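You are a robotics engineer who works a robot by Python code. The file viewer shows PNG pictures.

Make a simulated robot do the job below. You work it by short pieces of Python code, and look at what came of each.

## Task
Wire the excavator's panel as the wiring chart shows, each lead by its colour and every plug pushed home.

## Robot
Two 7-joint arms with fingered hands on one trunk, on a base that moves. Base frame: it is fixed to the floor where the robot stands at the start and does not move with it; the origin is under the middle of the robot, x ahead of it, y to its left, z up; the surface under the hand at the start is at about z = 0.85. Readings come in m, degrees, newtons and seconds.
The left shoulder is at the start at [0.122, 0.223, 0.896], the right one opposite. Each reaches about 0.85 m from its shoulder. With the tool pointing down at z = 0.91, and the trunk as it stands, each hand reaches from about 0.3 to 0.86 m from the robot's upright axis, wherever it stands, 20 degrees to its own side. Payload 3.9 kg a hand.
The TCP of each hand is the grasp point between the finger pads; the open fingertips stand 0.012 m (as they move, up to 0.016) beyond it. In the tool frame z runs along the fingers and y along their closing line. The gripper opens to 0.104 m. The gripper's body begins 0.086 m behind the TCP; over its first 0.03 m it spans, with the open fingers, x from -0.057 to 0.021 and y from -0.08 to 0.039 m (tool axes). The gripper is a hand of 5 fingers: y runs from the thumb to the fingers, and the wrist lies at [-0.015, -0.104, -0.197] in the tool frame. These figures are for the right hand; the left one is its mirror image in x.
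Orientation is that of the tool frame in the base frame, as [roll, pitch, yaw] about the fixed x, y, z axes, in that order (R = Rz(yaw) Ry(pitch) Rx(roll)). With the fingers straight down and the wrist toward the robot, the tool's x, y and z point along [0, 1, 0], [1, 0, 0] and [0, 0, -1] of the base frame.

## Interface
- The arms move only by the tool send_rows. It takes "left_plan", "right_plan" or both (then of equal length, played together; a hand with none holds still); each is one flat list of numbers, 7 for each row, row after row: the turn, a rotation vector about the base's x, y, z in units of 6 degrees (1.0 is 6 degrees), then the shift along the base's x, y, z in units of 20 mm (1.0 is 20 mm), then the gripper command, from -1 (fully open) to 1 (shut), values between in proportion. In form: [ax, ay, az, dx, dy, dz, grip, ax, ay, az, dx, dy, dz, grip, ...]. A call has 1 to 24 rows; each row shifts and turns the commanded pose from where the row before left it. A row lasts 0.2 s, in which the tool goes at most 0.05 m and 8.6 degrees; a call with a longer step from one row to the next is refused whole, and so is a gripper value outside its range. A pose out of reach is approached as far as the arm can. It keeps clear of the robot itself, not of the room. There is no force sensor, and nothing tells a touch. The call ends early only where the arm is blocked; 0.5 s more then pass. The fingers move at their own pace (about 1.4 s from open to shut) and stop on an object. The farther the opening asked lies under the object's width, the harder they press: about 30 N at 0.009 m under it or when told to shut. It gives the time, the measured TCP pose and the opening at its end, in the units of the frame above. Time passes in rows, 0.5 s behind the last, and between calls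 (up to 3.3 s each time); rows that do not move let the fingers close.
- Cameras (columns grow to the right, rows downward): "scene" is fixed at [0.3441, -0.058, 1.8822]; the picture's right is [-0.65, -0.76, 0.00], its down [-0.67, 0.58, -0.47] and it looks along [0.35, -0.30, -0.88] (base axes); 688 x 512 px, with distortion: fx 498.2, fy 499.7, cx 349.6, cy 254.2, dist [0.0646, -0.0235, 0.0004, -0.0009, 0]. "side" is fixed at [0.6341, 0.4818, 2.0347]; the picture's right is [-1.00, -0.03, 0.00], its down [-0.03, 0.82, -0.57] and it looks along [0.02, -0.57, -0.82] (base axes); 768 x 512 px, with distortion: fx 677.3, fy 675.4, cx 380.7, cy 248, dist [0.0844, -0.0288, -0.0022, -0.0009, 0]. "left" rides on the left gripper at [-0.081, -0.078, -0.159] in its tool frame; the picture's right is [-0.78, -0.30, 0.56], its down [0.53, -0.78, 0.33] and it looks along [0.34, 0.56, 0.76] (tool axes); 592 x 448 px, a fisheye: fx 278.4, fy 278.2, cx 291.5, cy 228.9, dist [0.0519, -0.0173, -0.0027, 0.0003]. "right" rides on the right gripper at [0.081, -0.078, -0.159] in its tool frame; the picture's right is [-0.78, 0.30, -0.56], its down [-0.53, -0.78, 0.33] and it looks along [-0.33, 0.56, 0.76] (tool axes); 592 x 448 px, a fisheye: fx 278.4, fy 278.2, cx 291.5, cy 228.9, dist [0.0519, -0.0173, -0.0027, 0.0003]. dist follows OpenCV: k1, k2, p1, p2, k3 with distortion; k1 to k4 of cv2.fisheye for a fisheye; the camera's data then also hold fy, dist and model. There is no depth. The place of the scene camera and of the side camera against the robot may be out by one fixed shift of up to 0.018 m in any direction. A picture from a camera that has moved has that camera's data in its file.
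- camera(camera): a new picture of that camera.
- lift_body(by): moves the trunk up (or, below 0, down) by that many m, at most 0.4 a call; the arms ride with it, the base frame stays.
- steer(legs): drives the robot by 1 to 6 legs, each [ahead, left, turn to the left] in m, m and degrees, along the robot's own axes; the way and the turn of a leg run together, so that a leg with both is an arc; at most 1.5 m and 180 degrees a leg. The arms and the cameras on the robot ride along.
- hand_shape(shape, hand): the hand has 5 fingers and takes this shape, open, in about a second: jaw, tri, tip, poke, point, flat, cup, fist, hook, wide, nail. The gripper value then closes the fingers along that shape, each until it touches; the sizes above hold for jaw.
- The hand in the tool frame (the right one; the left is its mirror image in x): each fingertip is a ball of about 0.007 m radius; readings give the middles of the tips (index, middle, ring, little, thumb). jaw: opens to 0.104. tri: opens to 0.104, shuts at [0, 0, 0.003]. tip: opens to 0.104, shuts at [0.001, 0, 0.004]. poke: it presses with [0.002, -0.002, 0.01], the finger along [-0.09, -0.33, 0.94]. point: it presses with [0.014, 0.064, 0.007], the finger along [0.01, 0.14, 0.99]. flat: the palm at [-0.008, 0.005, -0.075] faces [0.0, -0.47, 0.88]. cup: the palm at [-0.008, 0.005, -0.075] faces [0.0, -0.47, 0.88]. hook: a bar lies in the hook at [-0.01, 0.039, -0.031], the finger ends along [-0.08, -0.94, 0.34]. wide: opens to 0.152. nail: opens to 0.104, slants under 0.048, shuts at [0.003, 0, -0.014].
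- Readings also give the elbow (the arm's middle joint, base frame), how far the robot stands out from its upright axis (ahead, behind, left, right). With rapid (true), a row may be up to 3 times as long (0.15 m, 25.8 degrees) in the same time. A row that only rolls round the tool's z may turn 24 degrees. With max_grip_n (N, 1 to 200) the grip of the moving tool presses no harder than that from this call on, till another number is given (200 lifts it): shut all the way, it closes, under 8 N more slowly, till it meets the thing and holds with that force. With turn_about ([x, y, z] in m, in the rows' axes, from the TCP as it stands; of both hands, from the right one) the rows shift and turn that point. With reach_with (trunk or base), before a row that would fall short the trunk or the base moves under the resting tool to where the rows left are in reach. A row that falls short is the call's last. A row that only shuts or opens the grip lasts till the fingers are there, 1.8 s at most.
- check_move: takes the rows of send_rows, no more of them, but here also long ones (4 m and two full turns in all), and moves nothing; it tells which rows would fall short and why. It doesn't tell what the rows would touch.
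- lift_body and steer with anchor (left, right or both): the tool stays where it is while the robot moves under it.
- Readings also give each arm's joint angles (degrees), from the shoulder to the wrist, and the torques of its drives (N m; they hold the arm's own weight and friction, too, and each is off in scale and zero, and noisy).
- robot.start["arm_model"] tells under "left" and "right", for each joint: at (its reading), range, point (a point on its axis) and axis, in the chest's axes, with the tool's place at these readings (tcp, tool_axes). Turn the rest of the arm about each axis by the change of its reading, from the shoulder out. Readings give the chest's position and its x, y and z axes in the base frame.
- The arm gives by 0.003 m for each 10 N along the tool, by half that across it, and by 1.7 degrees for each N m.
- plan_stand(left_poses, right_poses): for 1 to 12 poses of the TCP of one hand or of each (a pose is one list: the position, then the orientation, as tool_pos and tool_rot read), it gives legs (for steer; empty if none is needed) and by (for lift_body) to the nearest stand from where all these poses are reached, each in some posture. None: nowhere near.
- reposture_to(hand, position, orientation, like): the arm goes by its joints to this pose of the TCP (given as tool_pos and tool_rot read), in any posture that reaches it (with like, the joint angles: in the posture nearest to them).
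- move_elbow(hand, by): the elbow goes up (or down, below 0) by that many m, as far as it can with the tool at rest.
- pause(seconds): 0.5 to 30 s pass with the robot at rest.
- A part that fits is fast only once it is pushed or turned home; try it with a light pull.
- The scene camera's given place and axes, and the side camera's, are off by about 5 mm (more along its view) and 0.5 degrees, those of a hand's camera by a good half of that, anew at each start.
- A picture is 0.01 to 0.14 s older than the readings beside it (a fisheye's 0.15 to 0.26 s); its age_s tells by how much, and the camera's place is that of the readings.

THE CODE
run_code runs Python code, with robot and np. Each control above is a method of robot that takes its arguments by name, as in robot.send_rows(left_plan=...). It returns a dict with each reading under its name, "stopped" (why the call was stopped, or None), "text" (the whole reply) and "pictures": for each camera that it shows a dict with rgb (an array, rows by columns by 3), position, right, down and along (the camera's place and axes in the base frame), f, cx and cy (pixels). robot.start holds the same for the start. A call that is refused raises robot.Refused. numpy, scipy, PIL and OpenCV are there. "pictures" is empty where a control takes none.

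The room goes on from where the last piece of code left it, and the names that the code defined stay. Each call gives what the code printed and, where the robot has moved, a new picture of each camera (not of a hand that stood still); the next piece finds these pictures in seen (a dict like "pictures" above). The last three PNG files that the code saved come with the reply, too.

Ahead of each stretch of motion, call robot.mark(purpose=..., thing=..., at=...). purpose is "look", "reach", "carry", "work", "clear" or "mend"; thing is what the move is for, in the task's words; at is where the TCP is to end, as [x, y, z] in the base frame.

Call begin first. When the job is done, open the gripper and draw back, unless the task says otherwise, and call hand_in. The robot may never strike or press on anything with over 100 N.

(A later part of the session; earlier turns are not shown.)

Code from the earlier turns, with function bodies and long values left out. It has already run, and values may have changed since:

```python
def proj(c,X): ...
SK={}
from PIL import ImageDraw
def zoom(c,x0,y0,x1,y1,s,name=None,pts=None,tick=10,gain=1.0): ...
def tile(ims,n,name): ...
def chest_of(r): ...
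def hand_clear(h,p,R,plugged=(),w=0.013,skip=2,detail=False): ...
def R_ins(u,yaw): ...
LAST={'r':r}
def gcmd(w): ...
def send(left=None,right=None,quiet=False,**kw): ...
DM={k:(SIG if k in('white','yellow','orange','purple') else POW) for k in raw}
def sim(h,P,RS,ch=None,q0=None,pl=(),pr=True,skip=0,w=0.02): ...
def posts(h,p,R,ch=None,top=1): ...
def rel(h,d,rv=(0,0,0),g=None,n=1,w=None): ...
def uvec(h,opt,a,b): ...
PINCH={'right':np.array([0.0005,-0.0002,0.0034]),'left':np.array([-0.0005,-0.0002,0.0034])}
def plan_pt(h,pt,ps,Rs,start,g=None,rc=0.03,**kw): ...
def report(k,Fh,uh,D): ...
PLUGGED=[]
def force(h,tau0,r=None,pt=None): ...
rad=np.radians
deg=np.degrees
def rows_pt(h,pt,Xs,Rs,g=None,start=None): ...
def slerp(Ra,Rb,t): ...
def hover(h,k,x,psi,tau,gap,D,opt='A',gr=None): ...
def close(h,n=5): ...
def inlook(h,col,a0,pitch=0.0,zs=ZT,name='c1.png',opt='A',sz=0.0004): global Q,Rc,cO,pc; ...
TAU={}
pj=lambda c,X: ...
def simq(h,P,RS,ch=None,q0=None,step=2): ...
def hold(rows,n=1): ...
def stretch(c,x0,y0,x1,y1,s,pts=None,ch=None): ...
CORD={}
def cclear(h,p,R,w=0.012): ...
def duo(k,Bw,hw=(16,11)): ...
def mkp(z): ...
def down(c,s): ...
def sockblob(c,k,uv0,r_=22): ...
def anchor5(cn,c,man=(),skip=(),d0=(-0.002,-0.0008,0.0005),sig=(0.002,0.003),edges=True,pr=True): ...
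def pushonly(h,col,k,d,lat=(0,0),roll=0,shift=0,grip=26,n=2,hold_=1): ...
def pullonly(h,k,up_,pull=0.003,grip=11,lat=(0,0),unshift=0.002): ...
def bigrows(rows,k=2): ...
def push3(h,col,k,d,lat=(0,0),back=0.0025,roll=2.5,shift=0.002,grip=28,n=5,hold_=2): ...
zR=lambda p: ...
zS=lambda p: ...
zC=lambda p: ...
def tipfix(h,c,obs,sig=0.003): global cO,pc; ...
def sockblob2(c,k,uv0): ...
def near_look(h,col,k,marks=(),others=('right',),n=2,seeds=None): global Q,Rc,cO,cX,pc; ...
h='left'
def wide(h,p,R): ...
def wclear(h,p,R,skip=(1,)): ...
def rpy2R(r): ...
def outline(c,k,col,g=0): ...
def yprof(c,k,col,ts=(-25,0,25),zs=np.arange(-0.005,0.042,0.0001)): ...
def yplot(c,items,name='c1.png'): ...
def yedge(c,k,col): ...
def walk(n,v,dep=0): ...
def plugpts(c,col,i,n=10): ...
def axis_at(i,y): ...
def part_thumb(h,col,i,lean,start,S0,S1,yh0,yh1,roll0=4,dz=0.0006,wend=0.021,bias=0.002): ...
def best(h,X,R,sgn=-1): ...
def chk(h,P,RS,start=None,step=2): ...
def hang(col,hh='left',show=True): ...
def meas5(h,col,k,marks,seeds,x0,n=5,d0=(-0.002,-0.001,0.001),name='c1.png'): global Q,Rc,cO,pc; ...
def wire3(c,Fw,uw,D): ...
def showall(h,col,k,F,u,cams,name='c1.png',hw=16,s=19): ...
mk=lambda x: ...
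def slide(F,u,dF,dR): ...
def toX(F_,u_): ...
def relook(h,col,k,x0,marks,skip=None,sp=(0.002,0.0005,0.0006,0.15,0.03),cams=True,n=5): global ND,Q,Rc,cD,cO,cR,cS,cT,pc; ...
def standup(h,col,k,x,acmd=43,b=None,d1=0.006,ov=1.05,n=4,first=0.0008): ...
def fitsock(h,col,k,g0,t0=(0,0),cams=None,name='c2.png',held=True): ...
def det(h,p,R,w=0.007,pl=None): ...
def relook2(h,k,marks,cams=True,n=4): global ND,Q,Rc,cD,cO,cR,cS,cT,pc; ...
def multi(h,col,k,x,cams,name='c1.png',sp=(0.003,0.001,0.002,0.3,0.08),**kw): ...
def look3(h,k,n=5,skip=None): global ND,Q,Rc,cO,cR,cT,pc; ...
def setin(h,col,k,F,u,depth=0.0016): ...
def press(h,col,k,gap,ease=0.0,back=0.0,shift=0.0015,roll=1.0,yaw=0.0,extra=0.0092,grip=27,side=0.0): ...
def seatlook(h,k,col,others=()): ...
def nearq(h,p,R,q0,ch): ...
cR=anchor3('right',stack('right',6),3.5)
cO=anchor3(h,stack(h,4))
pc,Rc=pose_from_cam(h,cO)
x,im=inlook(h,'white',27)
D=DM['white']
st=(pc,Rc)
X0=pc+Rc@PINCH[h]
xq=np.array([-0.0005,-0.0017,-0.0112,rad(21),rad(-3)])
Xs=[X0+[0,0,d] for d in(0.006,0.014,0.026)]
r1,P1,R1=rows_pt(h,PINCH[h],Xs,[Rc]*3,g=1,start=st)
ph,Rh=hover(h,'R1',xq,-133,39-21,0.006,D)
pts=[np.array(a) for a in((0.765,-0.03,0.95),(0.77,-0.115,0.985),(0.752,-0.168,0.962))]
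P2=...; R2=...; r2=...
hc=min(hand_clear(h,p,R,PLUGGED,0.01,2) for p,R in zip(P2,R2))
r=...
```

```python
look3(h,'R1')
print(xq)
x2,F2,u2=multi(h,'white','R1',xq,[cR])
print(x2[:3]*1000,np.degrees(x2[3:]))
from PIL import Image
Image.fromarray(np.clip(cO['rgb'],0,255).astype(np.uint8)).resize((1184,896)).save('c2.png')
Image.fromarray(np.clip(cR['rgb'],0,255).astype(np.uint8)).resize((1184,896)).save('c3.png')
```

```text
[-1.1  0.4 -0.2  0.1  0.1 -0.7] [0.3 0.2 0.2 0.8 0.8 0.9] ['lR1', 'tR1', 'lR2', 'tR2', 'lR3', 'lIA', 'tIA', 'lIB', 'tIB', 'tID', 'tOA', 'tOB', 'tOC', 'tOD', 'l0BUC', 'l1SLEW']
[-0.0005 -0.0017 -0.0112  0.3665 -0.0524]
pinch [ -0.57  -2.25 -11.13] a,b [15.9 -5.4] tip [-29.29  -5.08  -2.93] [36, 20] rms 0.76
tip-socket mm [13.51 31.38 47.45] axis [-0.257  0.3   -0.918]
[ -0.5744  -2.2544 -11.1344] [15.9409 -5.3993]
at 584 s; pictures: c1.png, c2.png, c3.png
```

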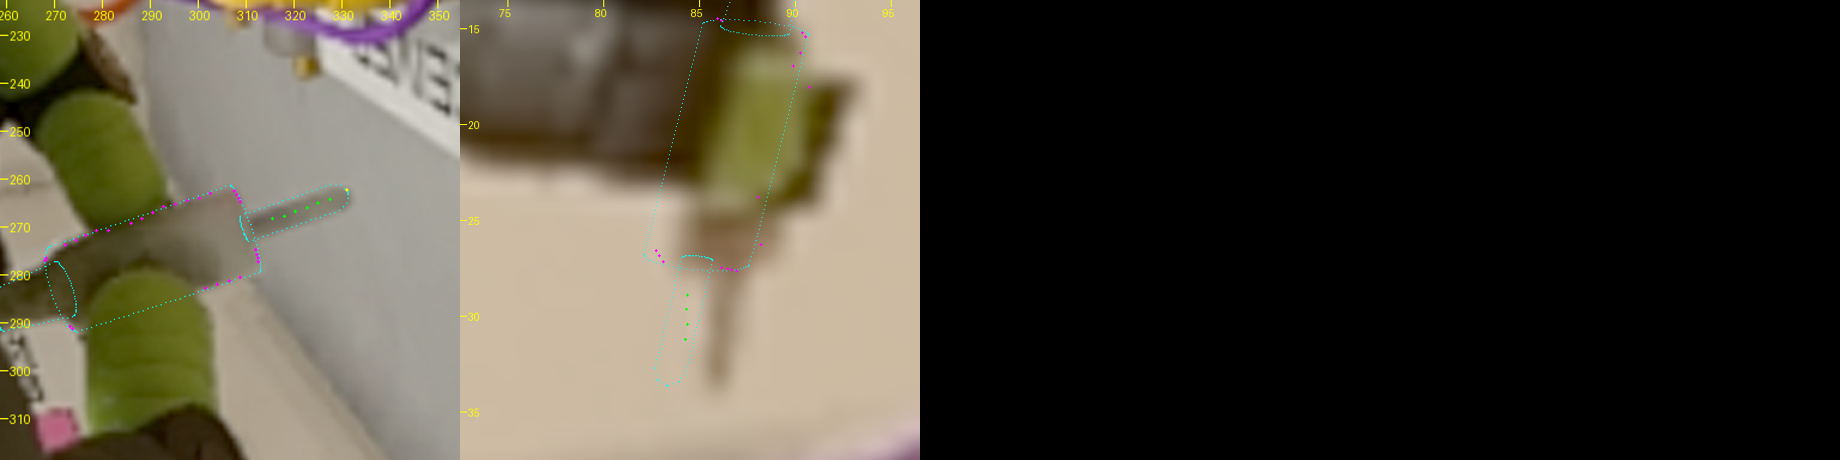

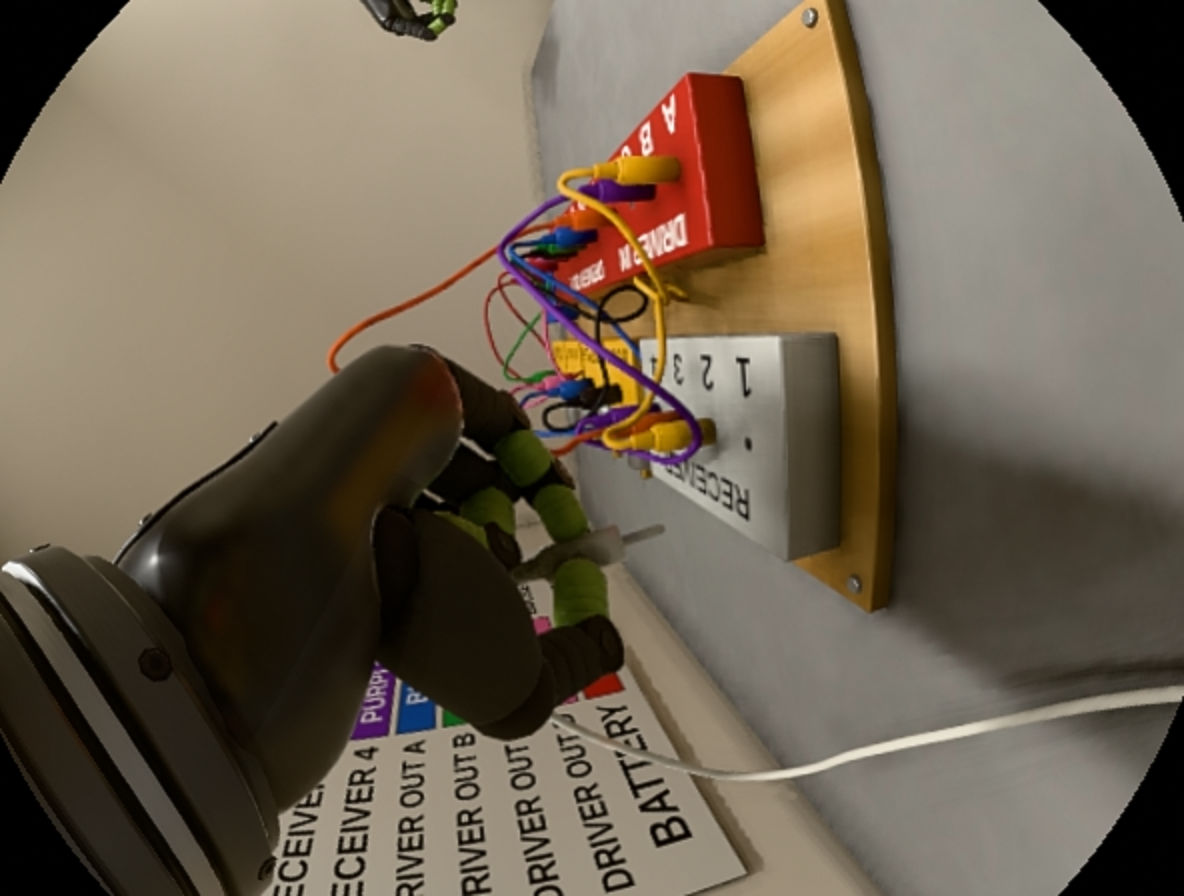

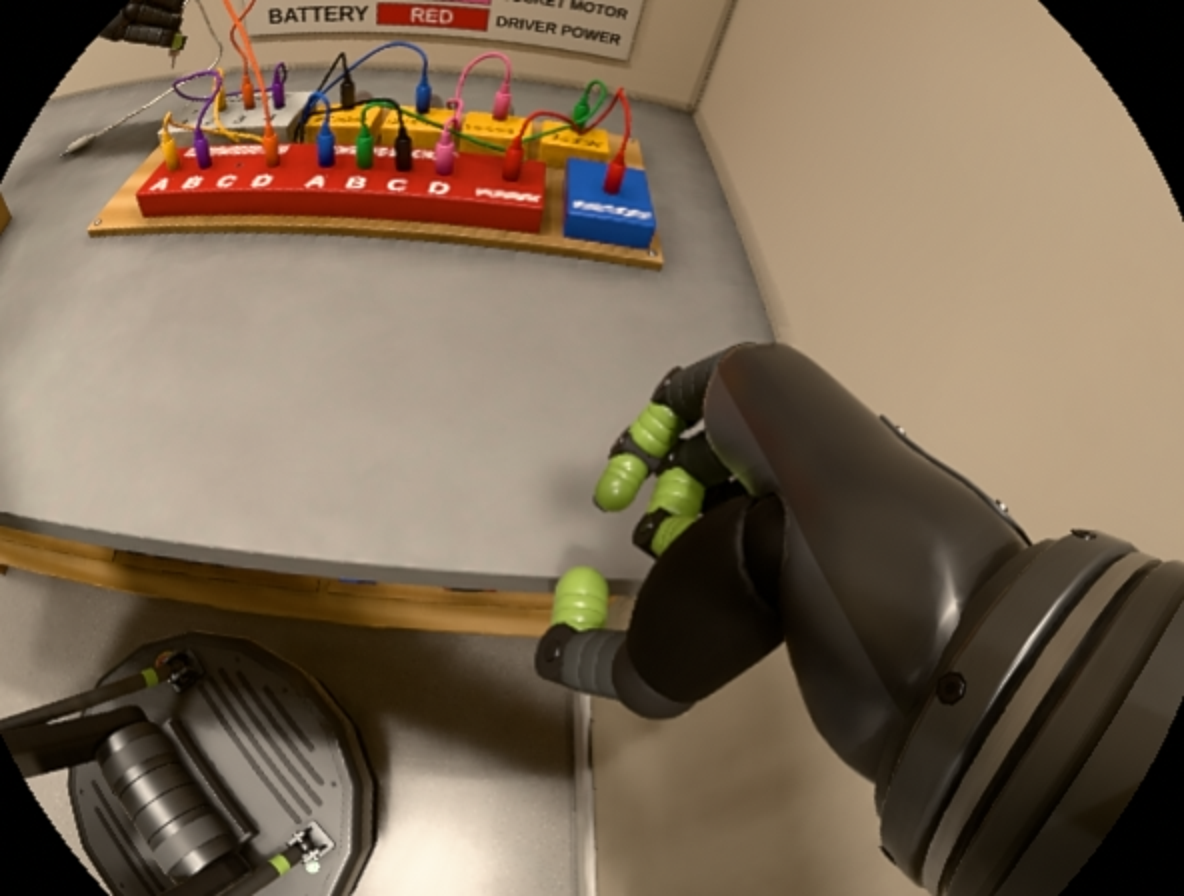

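```python
x2,F2,u2=multi(h,'white','R1',xq,[cR],manual={0:(329.0,264.2),1:(86.0,32.7)})
print(x2[:3]*1000,np.degrees(x2[3:]))
print(LAST['r']['left_fingertips'])
```

```text
pinch [ -0.39  -1.9  -10.  ] a,b [24.1 -2.1] tip [-27.75  -2.99   2.25] [35, 29] rms 0.80
tip-socket mm [15.68 26.38 45.48] axis [-0.201  0.166 -0.966]
[ -0.39    -1.9038 -10.0015] [24.1116 -2.0709]
[[-0.0038, 0.0079, -0.0127], [0.0081, -0.0022, -0.0588], [0.0251, -0.0057, -0.0657], [0.0364, -0.0054, -0.0704], [-0.0015, -0.0129, -0.0153]]
at 584 s; pictures: c1.png
```

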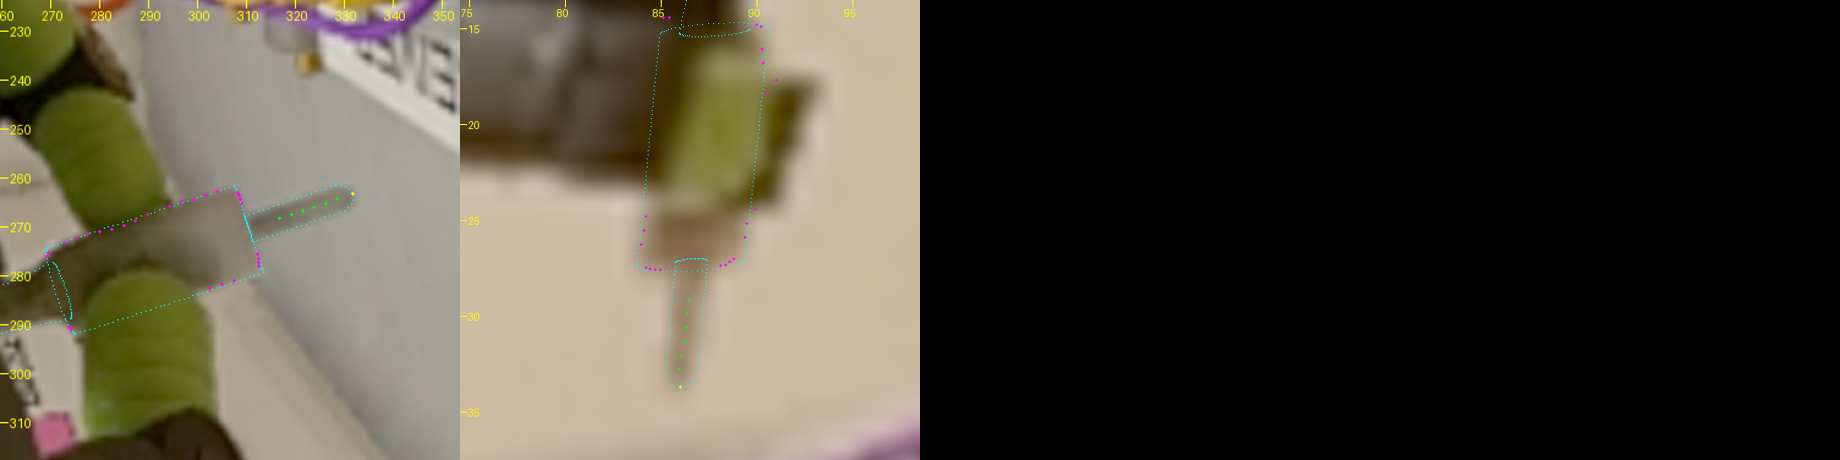

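```python
x=x2.copy()
for ps in (-130,-133,-136):
    p1,R1_=hover(h,'R1',x,ps,39-deg(x[3]),0.006,D)
    print(ps,np.round(p1,4),np.round(p1+R1_@PINCH[h],4),hand_clear(h,p1,R1_,PLUGGED,0.008,0,True))
print(list(CORD))
```

```text
-130 [ 0.7429 -0.2025  0.9152] [ 0.7346 -0.1931  0.9221] {'gear': (23.0, 32), 'blocks': (29.1, 0), 'plugs': (10.1, 0)}
-133 [ 0.7423 -0.2031  0.9152] [ 0.7344 -0.1932  0.9221] {'gear': (29.0, 32), 'blocks': (29.1, 0), 'plugs': (10.6, 0)}
-136 [ 0.7416 -0.2036  0.9152] [ 0.7343 -0.1933  0.9221] {'blocks': (29.1, 0), 'plugs': (11.1, 0)}
['green', 'blue', 'pink', 'purple', 'black', 'yellow', 'orange']
at 584 s; pictures: none, as the robot has not moved
```

```python
p1,R1_=hover(h,'R1',x,-133,39-deg(x[3]),0.006,D)
X1=p1+R1_@PINCH[h]
st=(pc,Rc)
rows,P,RS=plan_pt(h,PINCH[h],[X1+[0.006,0.018,0.007],X1],[R1_,R1_],st,rc=0.012)
print(np.round(rows,2));print(np.round([p+R@PINCH[h] for p,R in zip(P,RS)],4))
sim(h,P,RS,pl=PLUGGED,w=0.008);chk(h,P,RS,st,1)
print(cclear(h,P[-1],RS[-1]))
```

```text
[[ 0.02 -0.03 -0.01 -0.12 -0.1  -0.39  1.  ]
 [ 0.07 -0.1  -0.02 -0.37 -0.4  -1.12  1.  ]
 [ 0.   -0.   -0.   -0.24 -0.6  -0.37  1.  ]
 [ 0.    0.    0.   -0.07 -0.22 -0.09  1.  ]]
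[[ 0.7481 -0.1686  0.9538]
 [ 0.7406 -0.1767  0.9313]
 [ 0.7359 -0.1887  0.9238]
 [ 0.7344 -0.1932  0.9221]]
left 4 rows; joint margin [51 50 51 52] 
 arm [50 33 26 24] 
 hand [37 24 15 11] 
 q end [   7.   58.  -13.   92.  106.  -40. -120.]
every row is in reach
left fingertips at the last pose, as now bent (base frame): [[0.73, -0.2, 0.919], [0.717, -0.173, 0.957], [0.724, -0.174, 0.974], [0.727, -0.175, 0.987], [0.744, -0.184, 0.921]]
{'green': 196, 'blue': 107, 'pink': 235, 'purple': -4, 'black': 113, 'yellow': 8, 'orange': 28}
at 584 s; pictures: scene, side
```

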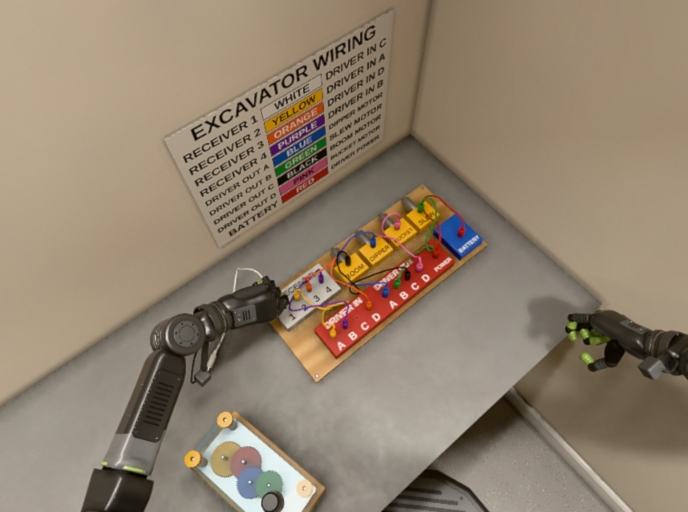

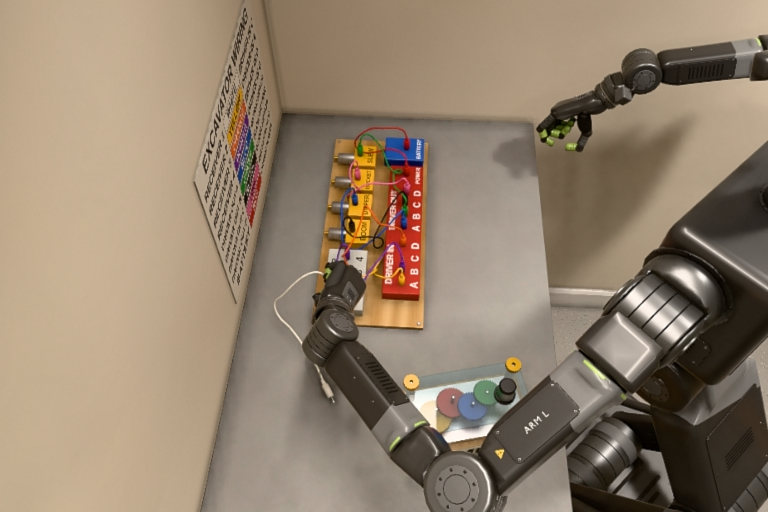

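```python
robot.mark(purpose='carry',thing='white plug to RECEIVER 1',at=list(map(float,P[-1])))
r=send(left=hold(rows),max_grip_n=8)
look3(h,'R1')
x2,F2,u2=multi(h,'white','R1',x,[cR])
cX=cR
tile(duo('R1',pc+Rc@(F2+u2*(D['Lp']-D['rp']))),2,'c2.png')
```

```text
t 586.5 stopped: None chest [0.1115, -0.08, 1.2518] base [0.1312, -0.1003, -45.7]
left [0.7449, -0.2022, 0.9137] [176.7, -51.1, -40.1] open 0.0053 
   q [6.0, 57.3, -12.2, 91.9, 105.5, -40.6, -120.5] elbow [0.5221, 0.2101, 1.0743] 
   tips [-0.0038, 0.0079, -0.0127] [-0.0046, -0.0122, -0.0149] tau [7.94, 11.06, 6.3, 4.4, 0.67, 0.48, 0.2]
[-0.4  0.8  1.   1.5  0.9  1.7] [0.2 0.2 0.1 0.6 0.6 0.6] ['lR1', 'tR1', 'lR2', 'lR3', 'lIA', 'tIA', 'lIB', 'tIB', 'tIC', 'tOB', 'tOC', 'tOD', 'l1PW', 'l0BOOM', 'l1DIP', 'l0BUC', 'l1BUC', 'l0SLEW', 'l1SLEW']
pinch [ 0.43 -1.07 -7.63] a,b [18.9 -9.6] tip [-27.54  -6.1    1.97] [32, 28] rms 0.79
tip-socket mm [2.42 3.88 5.01] axis [-0.154  0.327 -0.932]
[330.3 268.2] [337.7 260.5]
[95.8 52.1] [97.1 55.4]
at 587 s; pictures: scene, left, side, c1.png, c2.png
```

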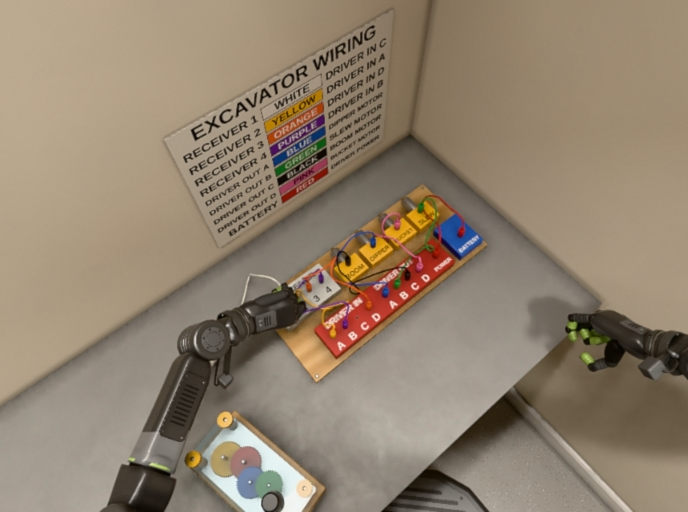

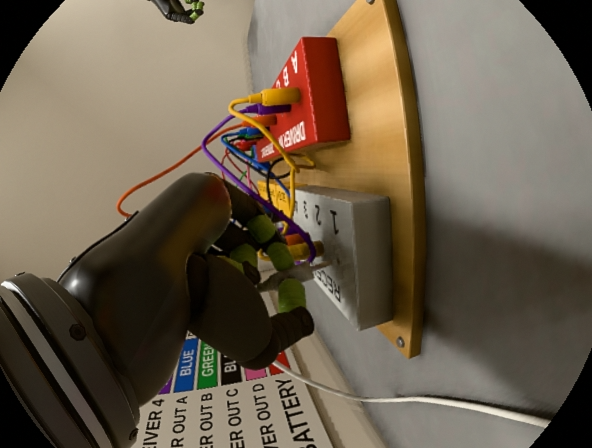

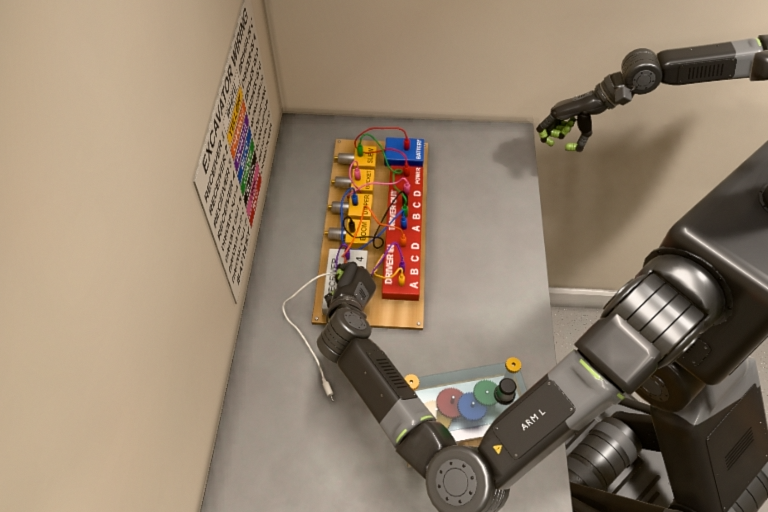

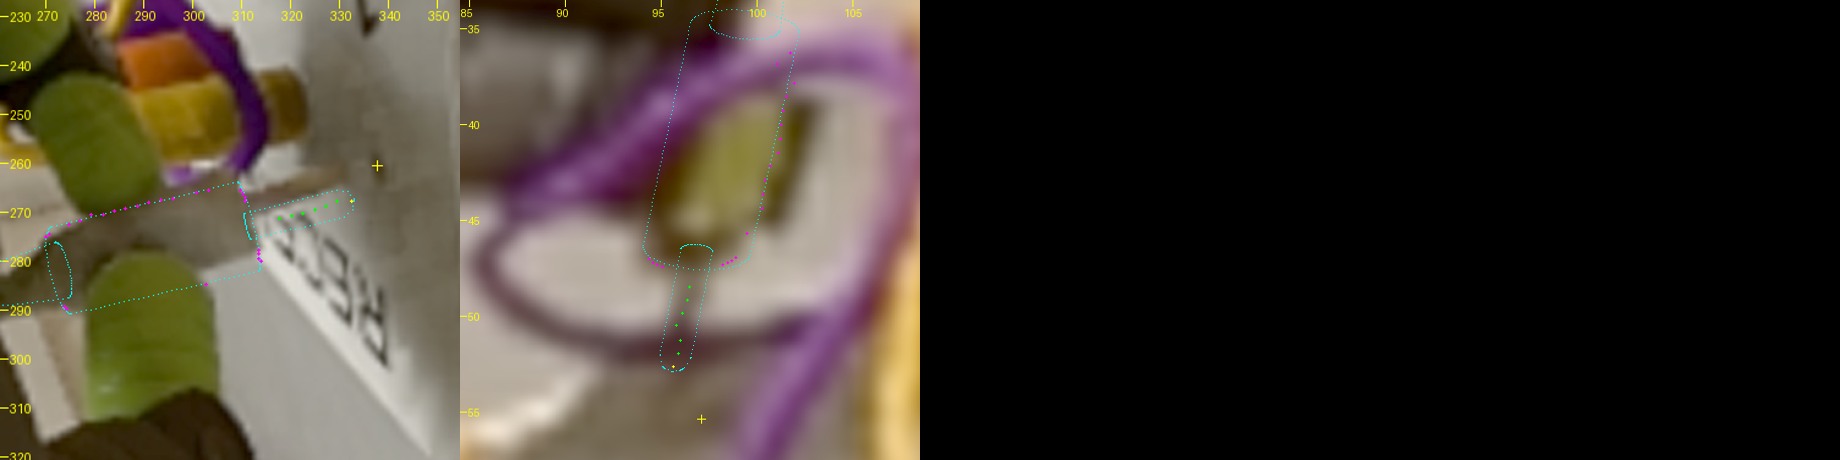

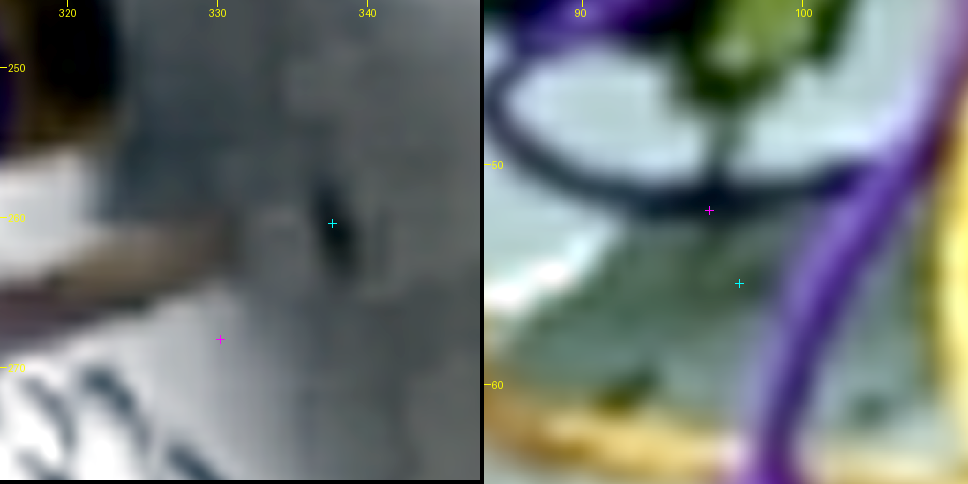

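```python
x2,F2,u2=multi(h,'white','R1',x,[cR],manual={0:(328.6,262.2),1:(96.0,52.3)})
Pn=CORD['purple']
ims=[]
for c,box,s in ((cO,(270,205,350,295),9),(cR,(75,20,125,76),14)):
    ims.append(zoom(c,*box,s,gain=1.6))
    d=ImageDraw.Draw(ims[-1])
    for p in proj(c,Pn):
        X=(p[0]-box[0]+.5)*s;Y=(p[1]-box[1]+.5)*s;d.ellipse([X-2,Y-2,X+2,Y+2],fill=(0,255,255))
tile(ims,2,'c2.png')
dd=np.linalg.norm((Pn-SK['R1'])[:,:2],axis=1);i=np.argmin(dd);print(np.round((Pn[max(0,i-6):i+7]-SK['R1'])*1000,1))
```

```text
pinch [ -1.33  -2.58 -11.39] a,b [26.9  1.9] tip [-28.07  -1.6    2.18] [36, 22] rms 1.13
tip-socket mm [-0.78  0.68  4.62] axis [-0.197  0.092 -0.976]
[[  4.3 -27.8  11.9]
 [  2.3 -24.   12.8]
 [  0.3 -20.2  13.9]
 [ -1.8 -16.3  15.1]
 [ -4.1 -12.6  16.5]
 [ -6.5  -9.   18.1]
 [ -9.1  -5.9  19.8]
 [-12.   -3.4  21.7]
 [-15.1  -1.8  23.8]
 [-18.4  -1.1  26.1]
 [-22.   -1.4  28.6]
 [-25.5  -2.3  31.2]
 [-28.9  -3.8  33.8]]
at 587 s; pictures: c1.png, c2.png
```

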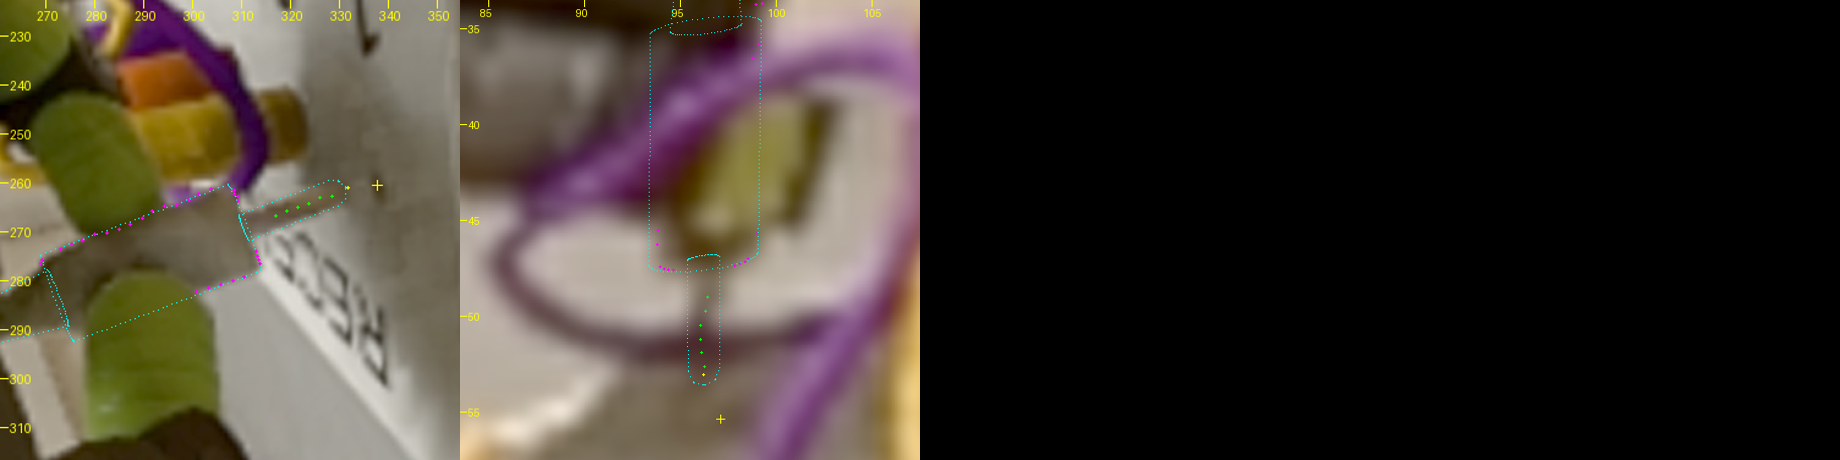

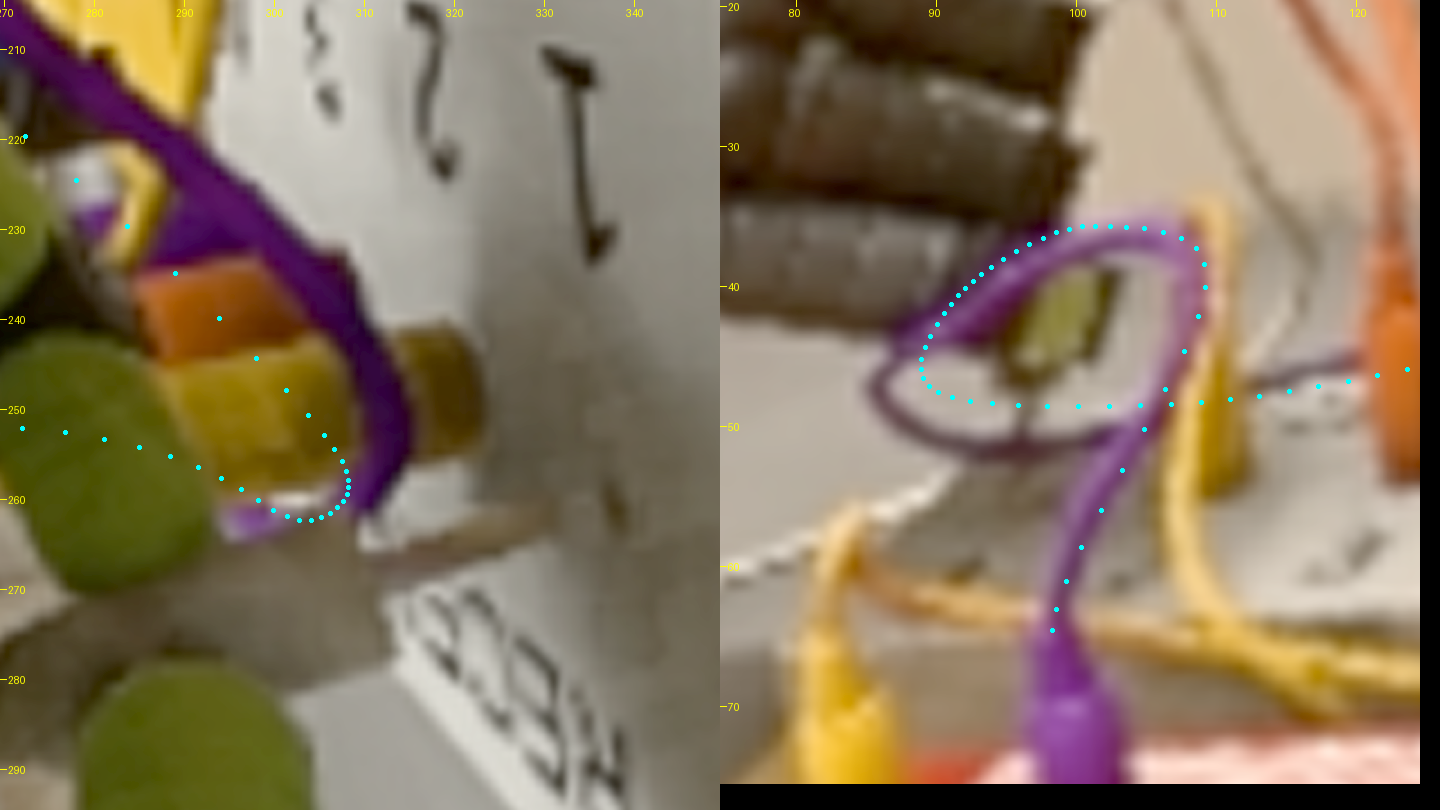

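```python
x=x2.copy()
setin(h,'white','R1',F2,u2)
look3(h,'R1')
cX=cR
tile(duo('R1',pc+Rc@(F2+u2*(D['Lp']-D['rp'])),hw=(26,13)),2,'c2.png')
showall(h,'white','R1',F2,u2,[cO,cR],hw=24,s=14)
```

```text
[ 1.6 -1.8  0.2] 0.0053
[-1.9  0.3  0.9  0.4 -1.2 -0.7] [0.2 0.2 0.1 0.5 0.7 0.9] ['lR1', 'tR1', 'lR2', 'lR3', 'lIA', 'tIA', 'lIB', 'tIB', 'tIC', 'tID', 'tOB', 'tOC', 'tOD', 'l0BOOM', 'l0DIP', 'l1DIP', 'l0SLEW', 'l1SLEW']
[328.7 262.1] [328.8 262.3]
[97.6 55.5] [97.2 55.4]
at 588 s; pictures: scene, left, side, c2.png
```

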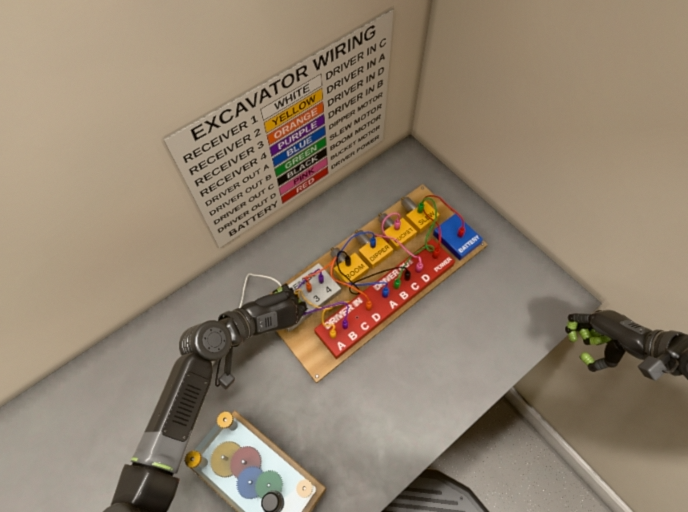

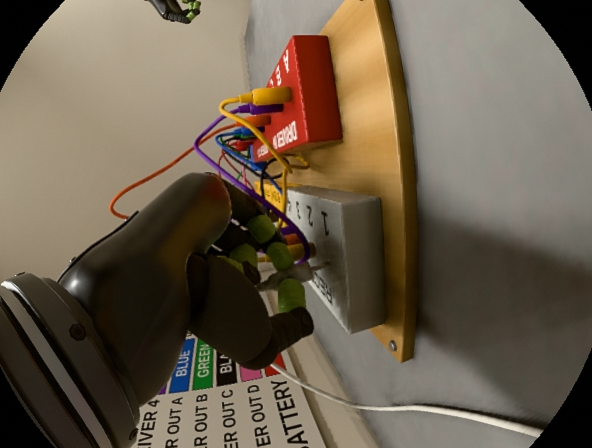

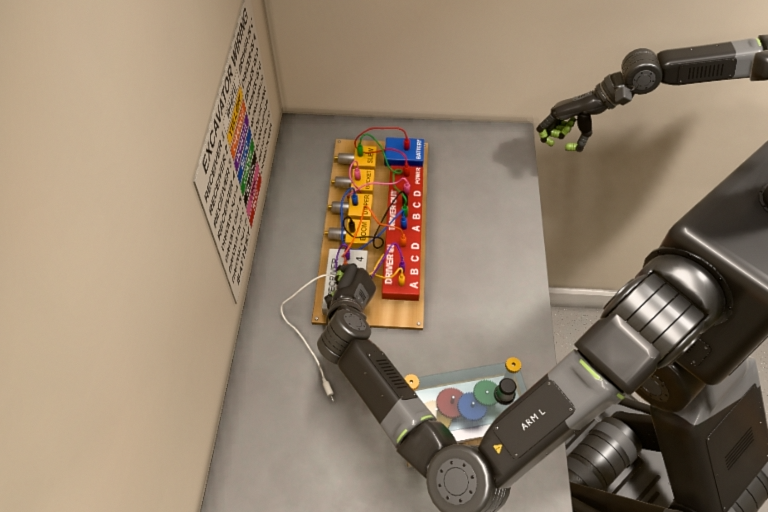

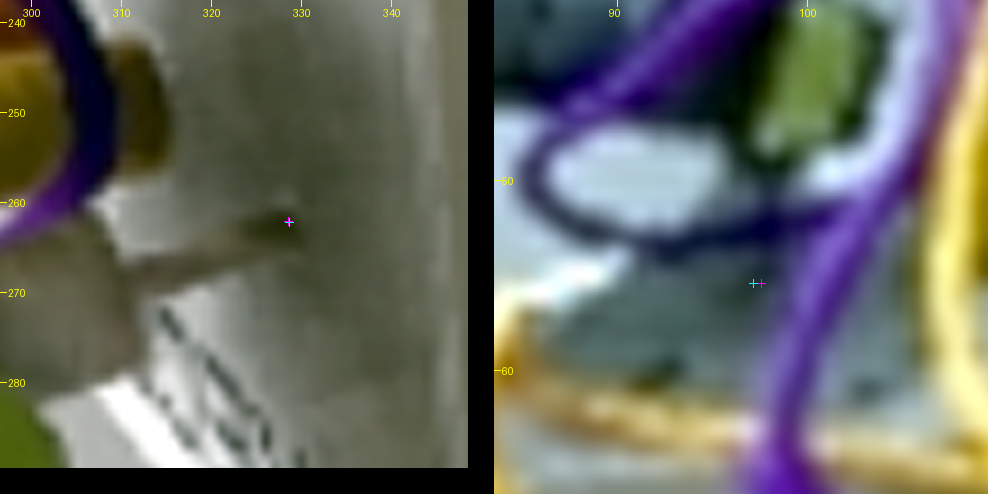

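```python
showall(h,'white','R1',F2,u2,[cO,cR],hw=24,s=12,name='c2.png')
report('R1',F2,u2,D)
m=np.round(proj(cO,SK['R1'])[0]).astype(int)
stretch(cO,m[0]-14,m[1]-10,m[0]+8,m[1]+10,36,pts=[pj(cO,SK['R1'])]).save('c3.png')
rows,P,RS=standup(h,'white','R1',x,acmd=41,b=-2.5,d1=0.0024,ov=1.0,first=0.0006)
```

```text
tip-socket mm [-0.17 -0.72 -1.95] axis [-0.197  0.091 -0.976]
[[ 0.06  0.09  0.   -0.09  0.08 -0.03  1.  ]
 [ 0.06  0.09  0.   -0.08  0.04 -0.01  1.  ]
 [ 0.06  0.09  0.   -0.08  0.04 -0.02  1.  ]
 [ 0.03  0.04 -0.   -0.04  0.02 -0.03  1.  ]] [{'gear': (27.5, 32), 'blocks': (21.0, 0), 'plugs': (10.1, 0)}, {'gear': (26.1, 32), 'blocks': (20.9, 0), 'plugs': (11.3, 0)}, {'gear': (24.7, 32), 'blocks': (20.6, 0), 'plugs': (12.5, 0)}, {'gear': (24.0, 32), 'blocks': (20.1, 1), 'plugs': (13.2, 0)}]
at 588 s; pictures: c2.png, c3.png
```

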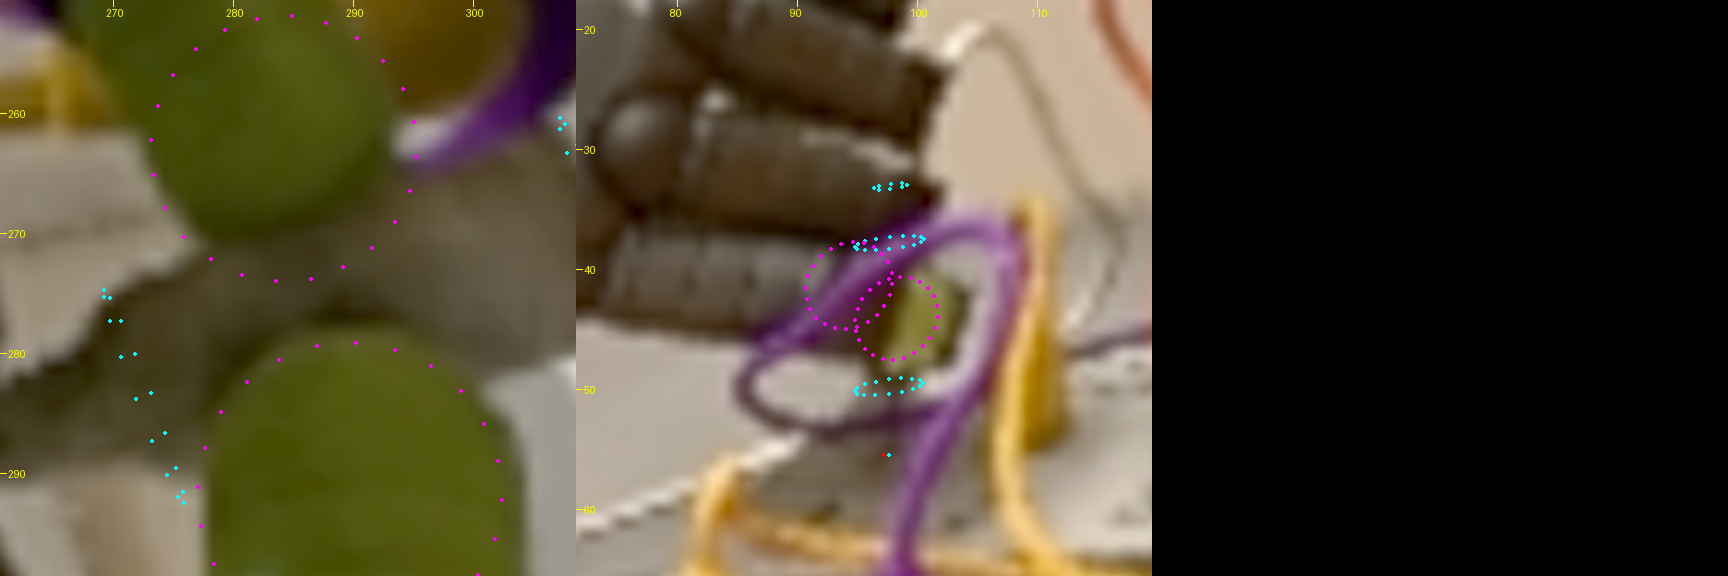

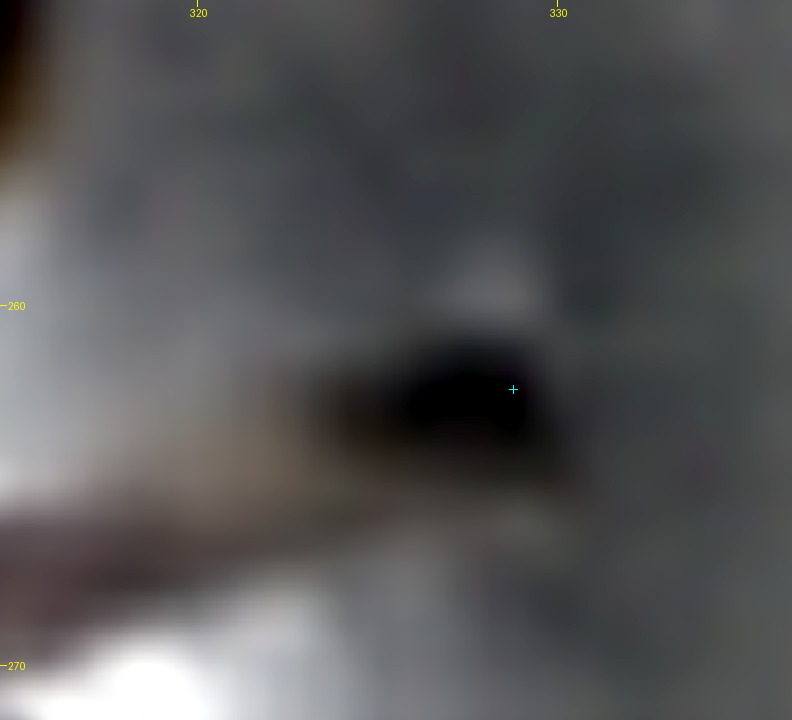

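```python
robot.mark(purpose='work',thing='white plug: stand upright in RECEIVER 1',at=list(map(float,P[-1])))
r=send(left=hold(rows),quiet=True);print(force(h,TAU[h])[0],r['left_opening'])
look3(h,'R1')
xs,Fs,us=fitsock(h,'white','R1',0.0105,cams=[cR])
m=np.round(proj(cO,SK['R1']+[0,0,0.015])[0]).astype(int);stretch(cO,m[0]-45,m[1]-40,m[0]+35,m[1]+40,10,pts=list(proj(cO,[SK['R1']+[0,0,z] for z in(0,.005,.01,.02,.03)]))).save('c1.png')
```

```text
[ 1.1 -1.7  2. ] 0.0044
[ 0.4  0.4 -0.5  0.9 -1.  -3. ] [0.3 0.2 0.2 0.8 0.8 1. ] ['lR1', 'tR1', 'lR2', 'lIA', 'tIA', 'lIB', 'tIB', 'tIC', 'tID', 'tOB', 'tOC', 'tOD', 'l1DIP']
one view: gap 10.4 lean [-1.4 11. ] [-0.4 -0. ]
gap 11.4 lean [-3.4 16.1] fwd -13.5 thumbward 9.5 [-0.4  0.1] [13, 8] | tips mid: along 13.7 back -3.6 thumb -3.6 | mid-socket [-1.6  1.8 25.6]
at 589 s; pictures: scene, left, side, c2.png, c1.png
```

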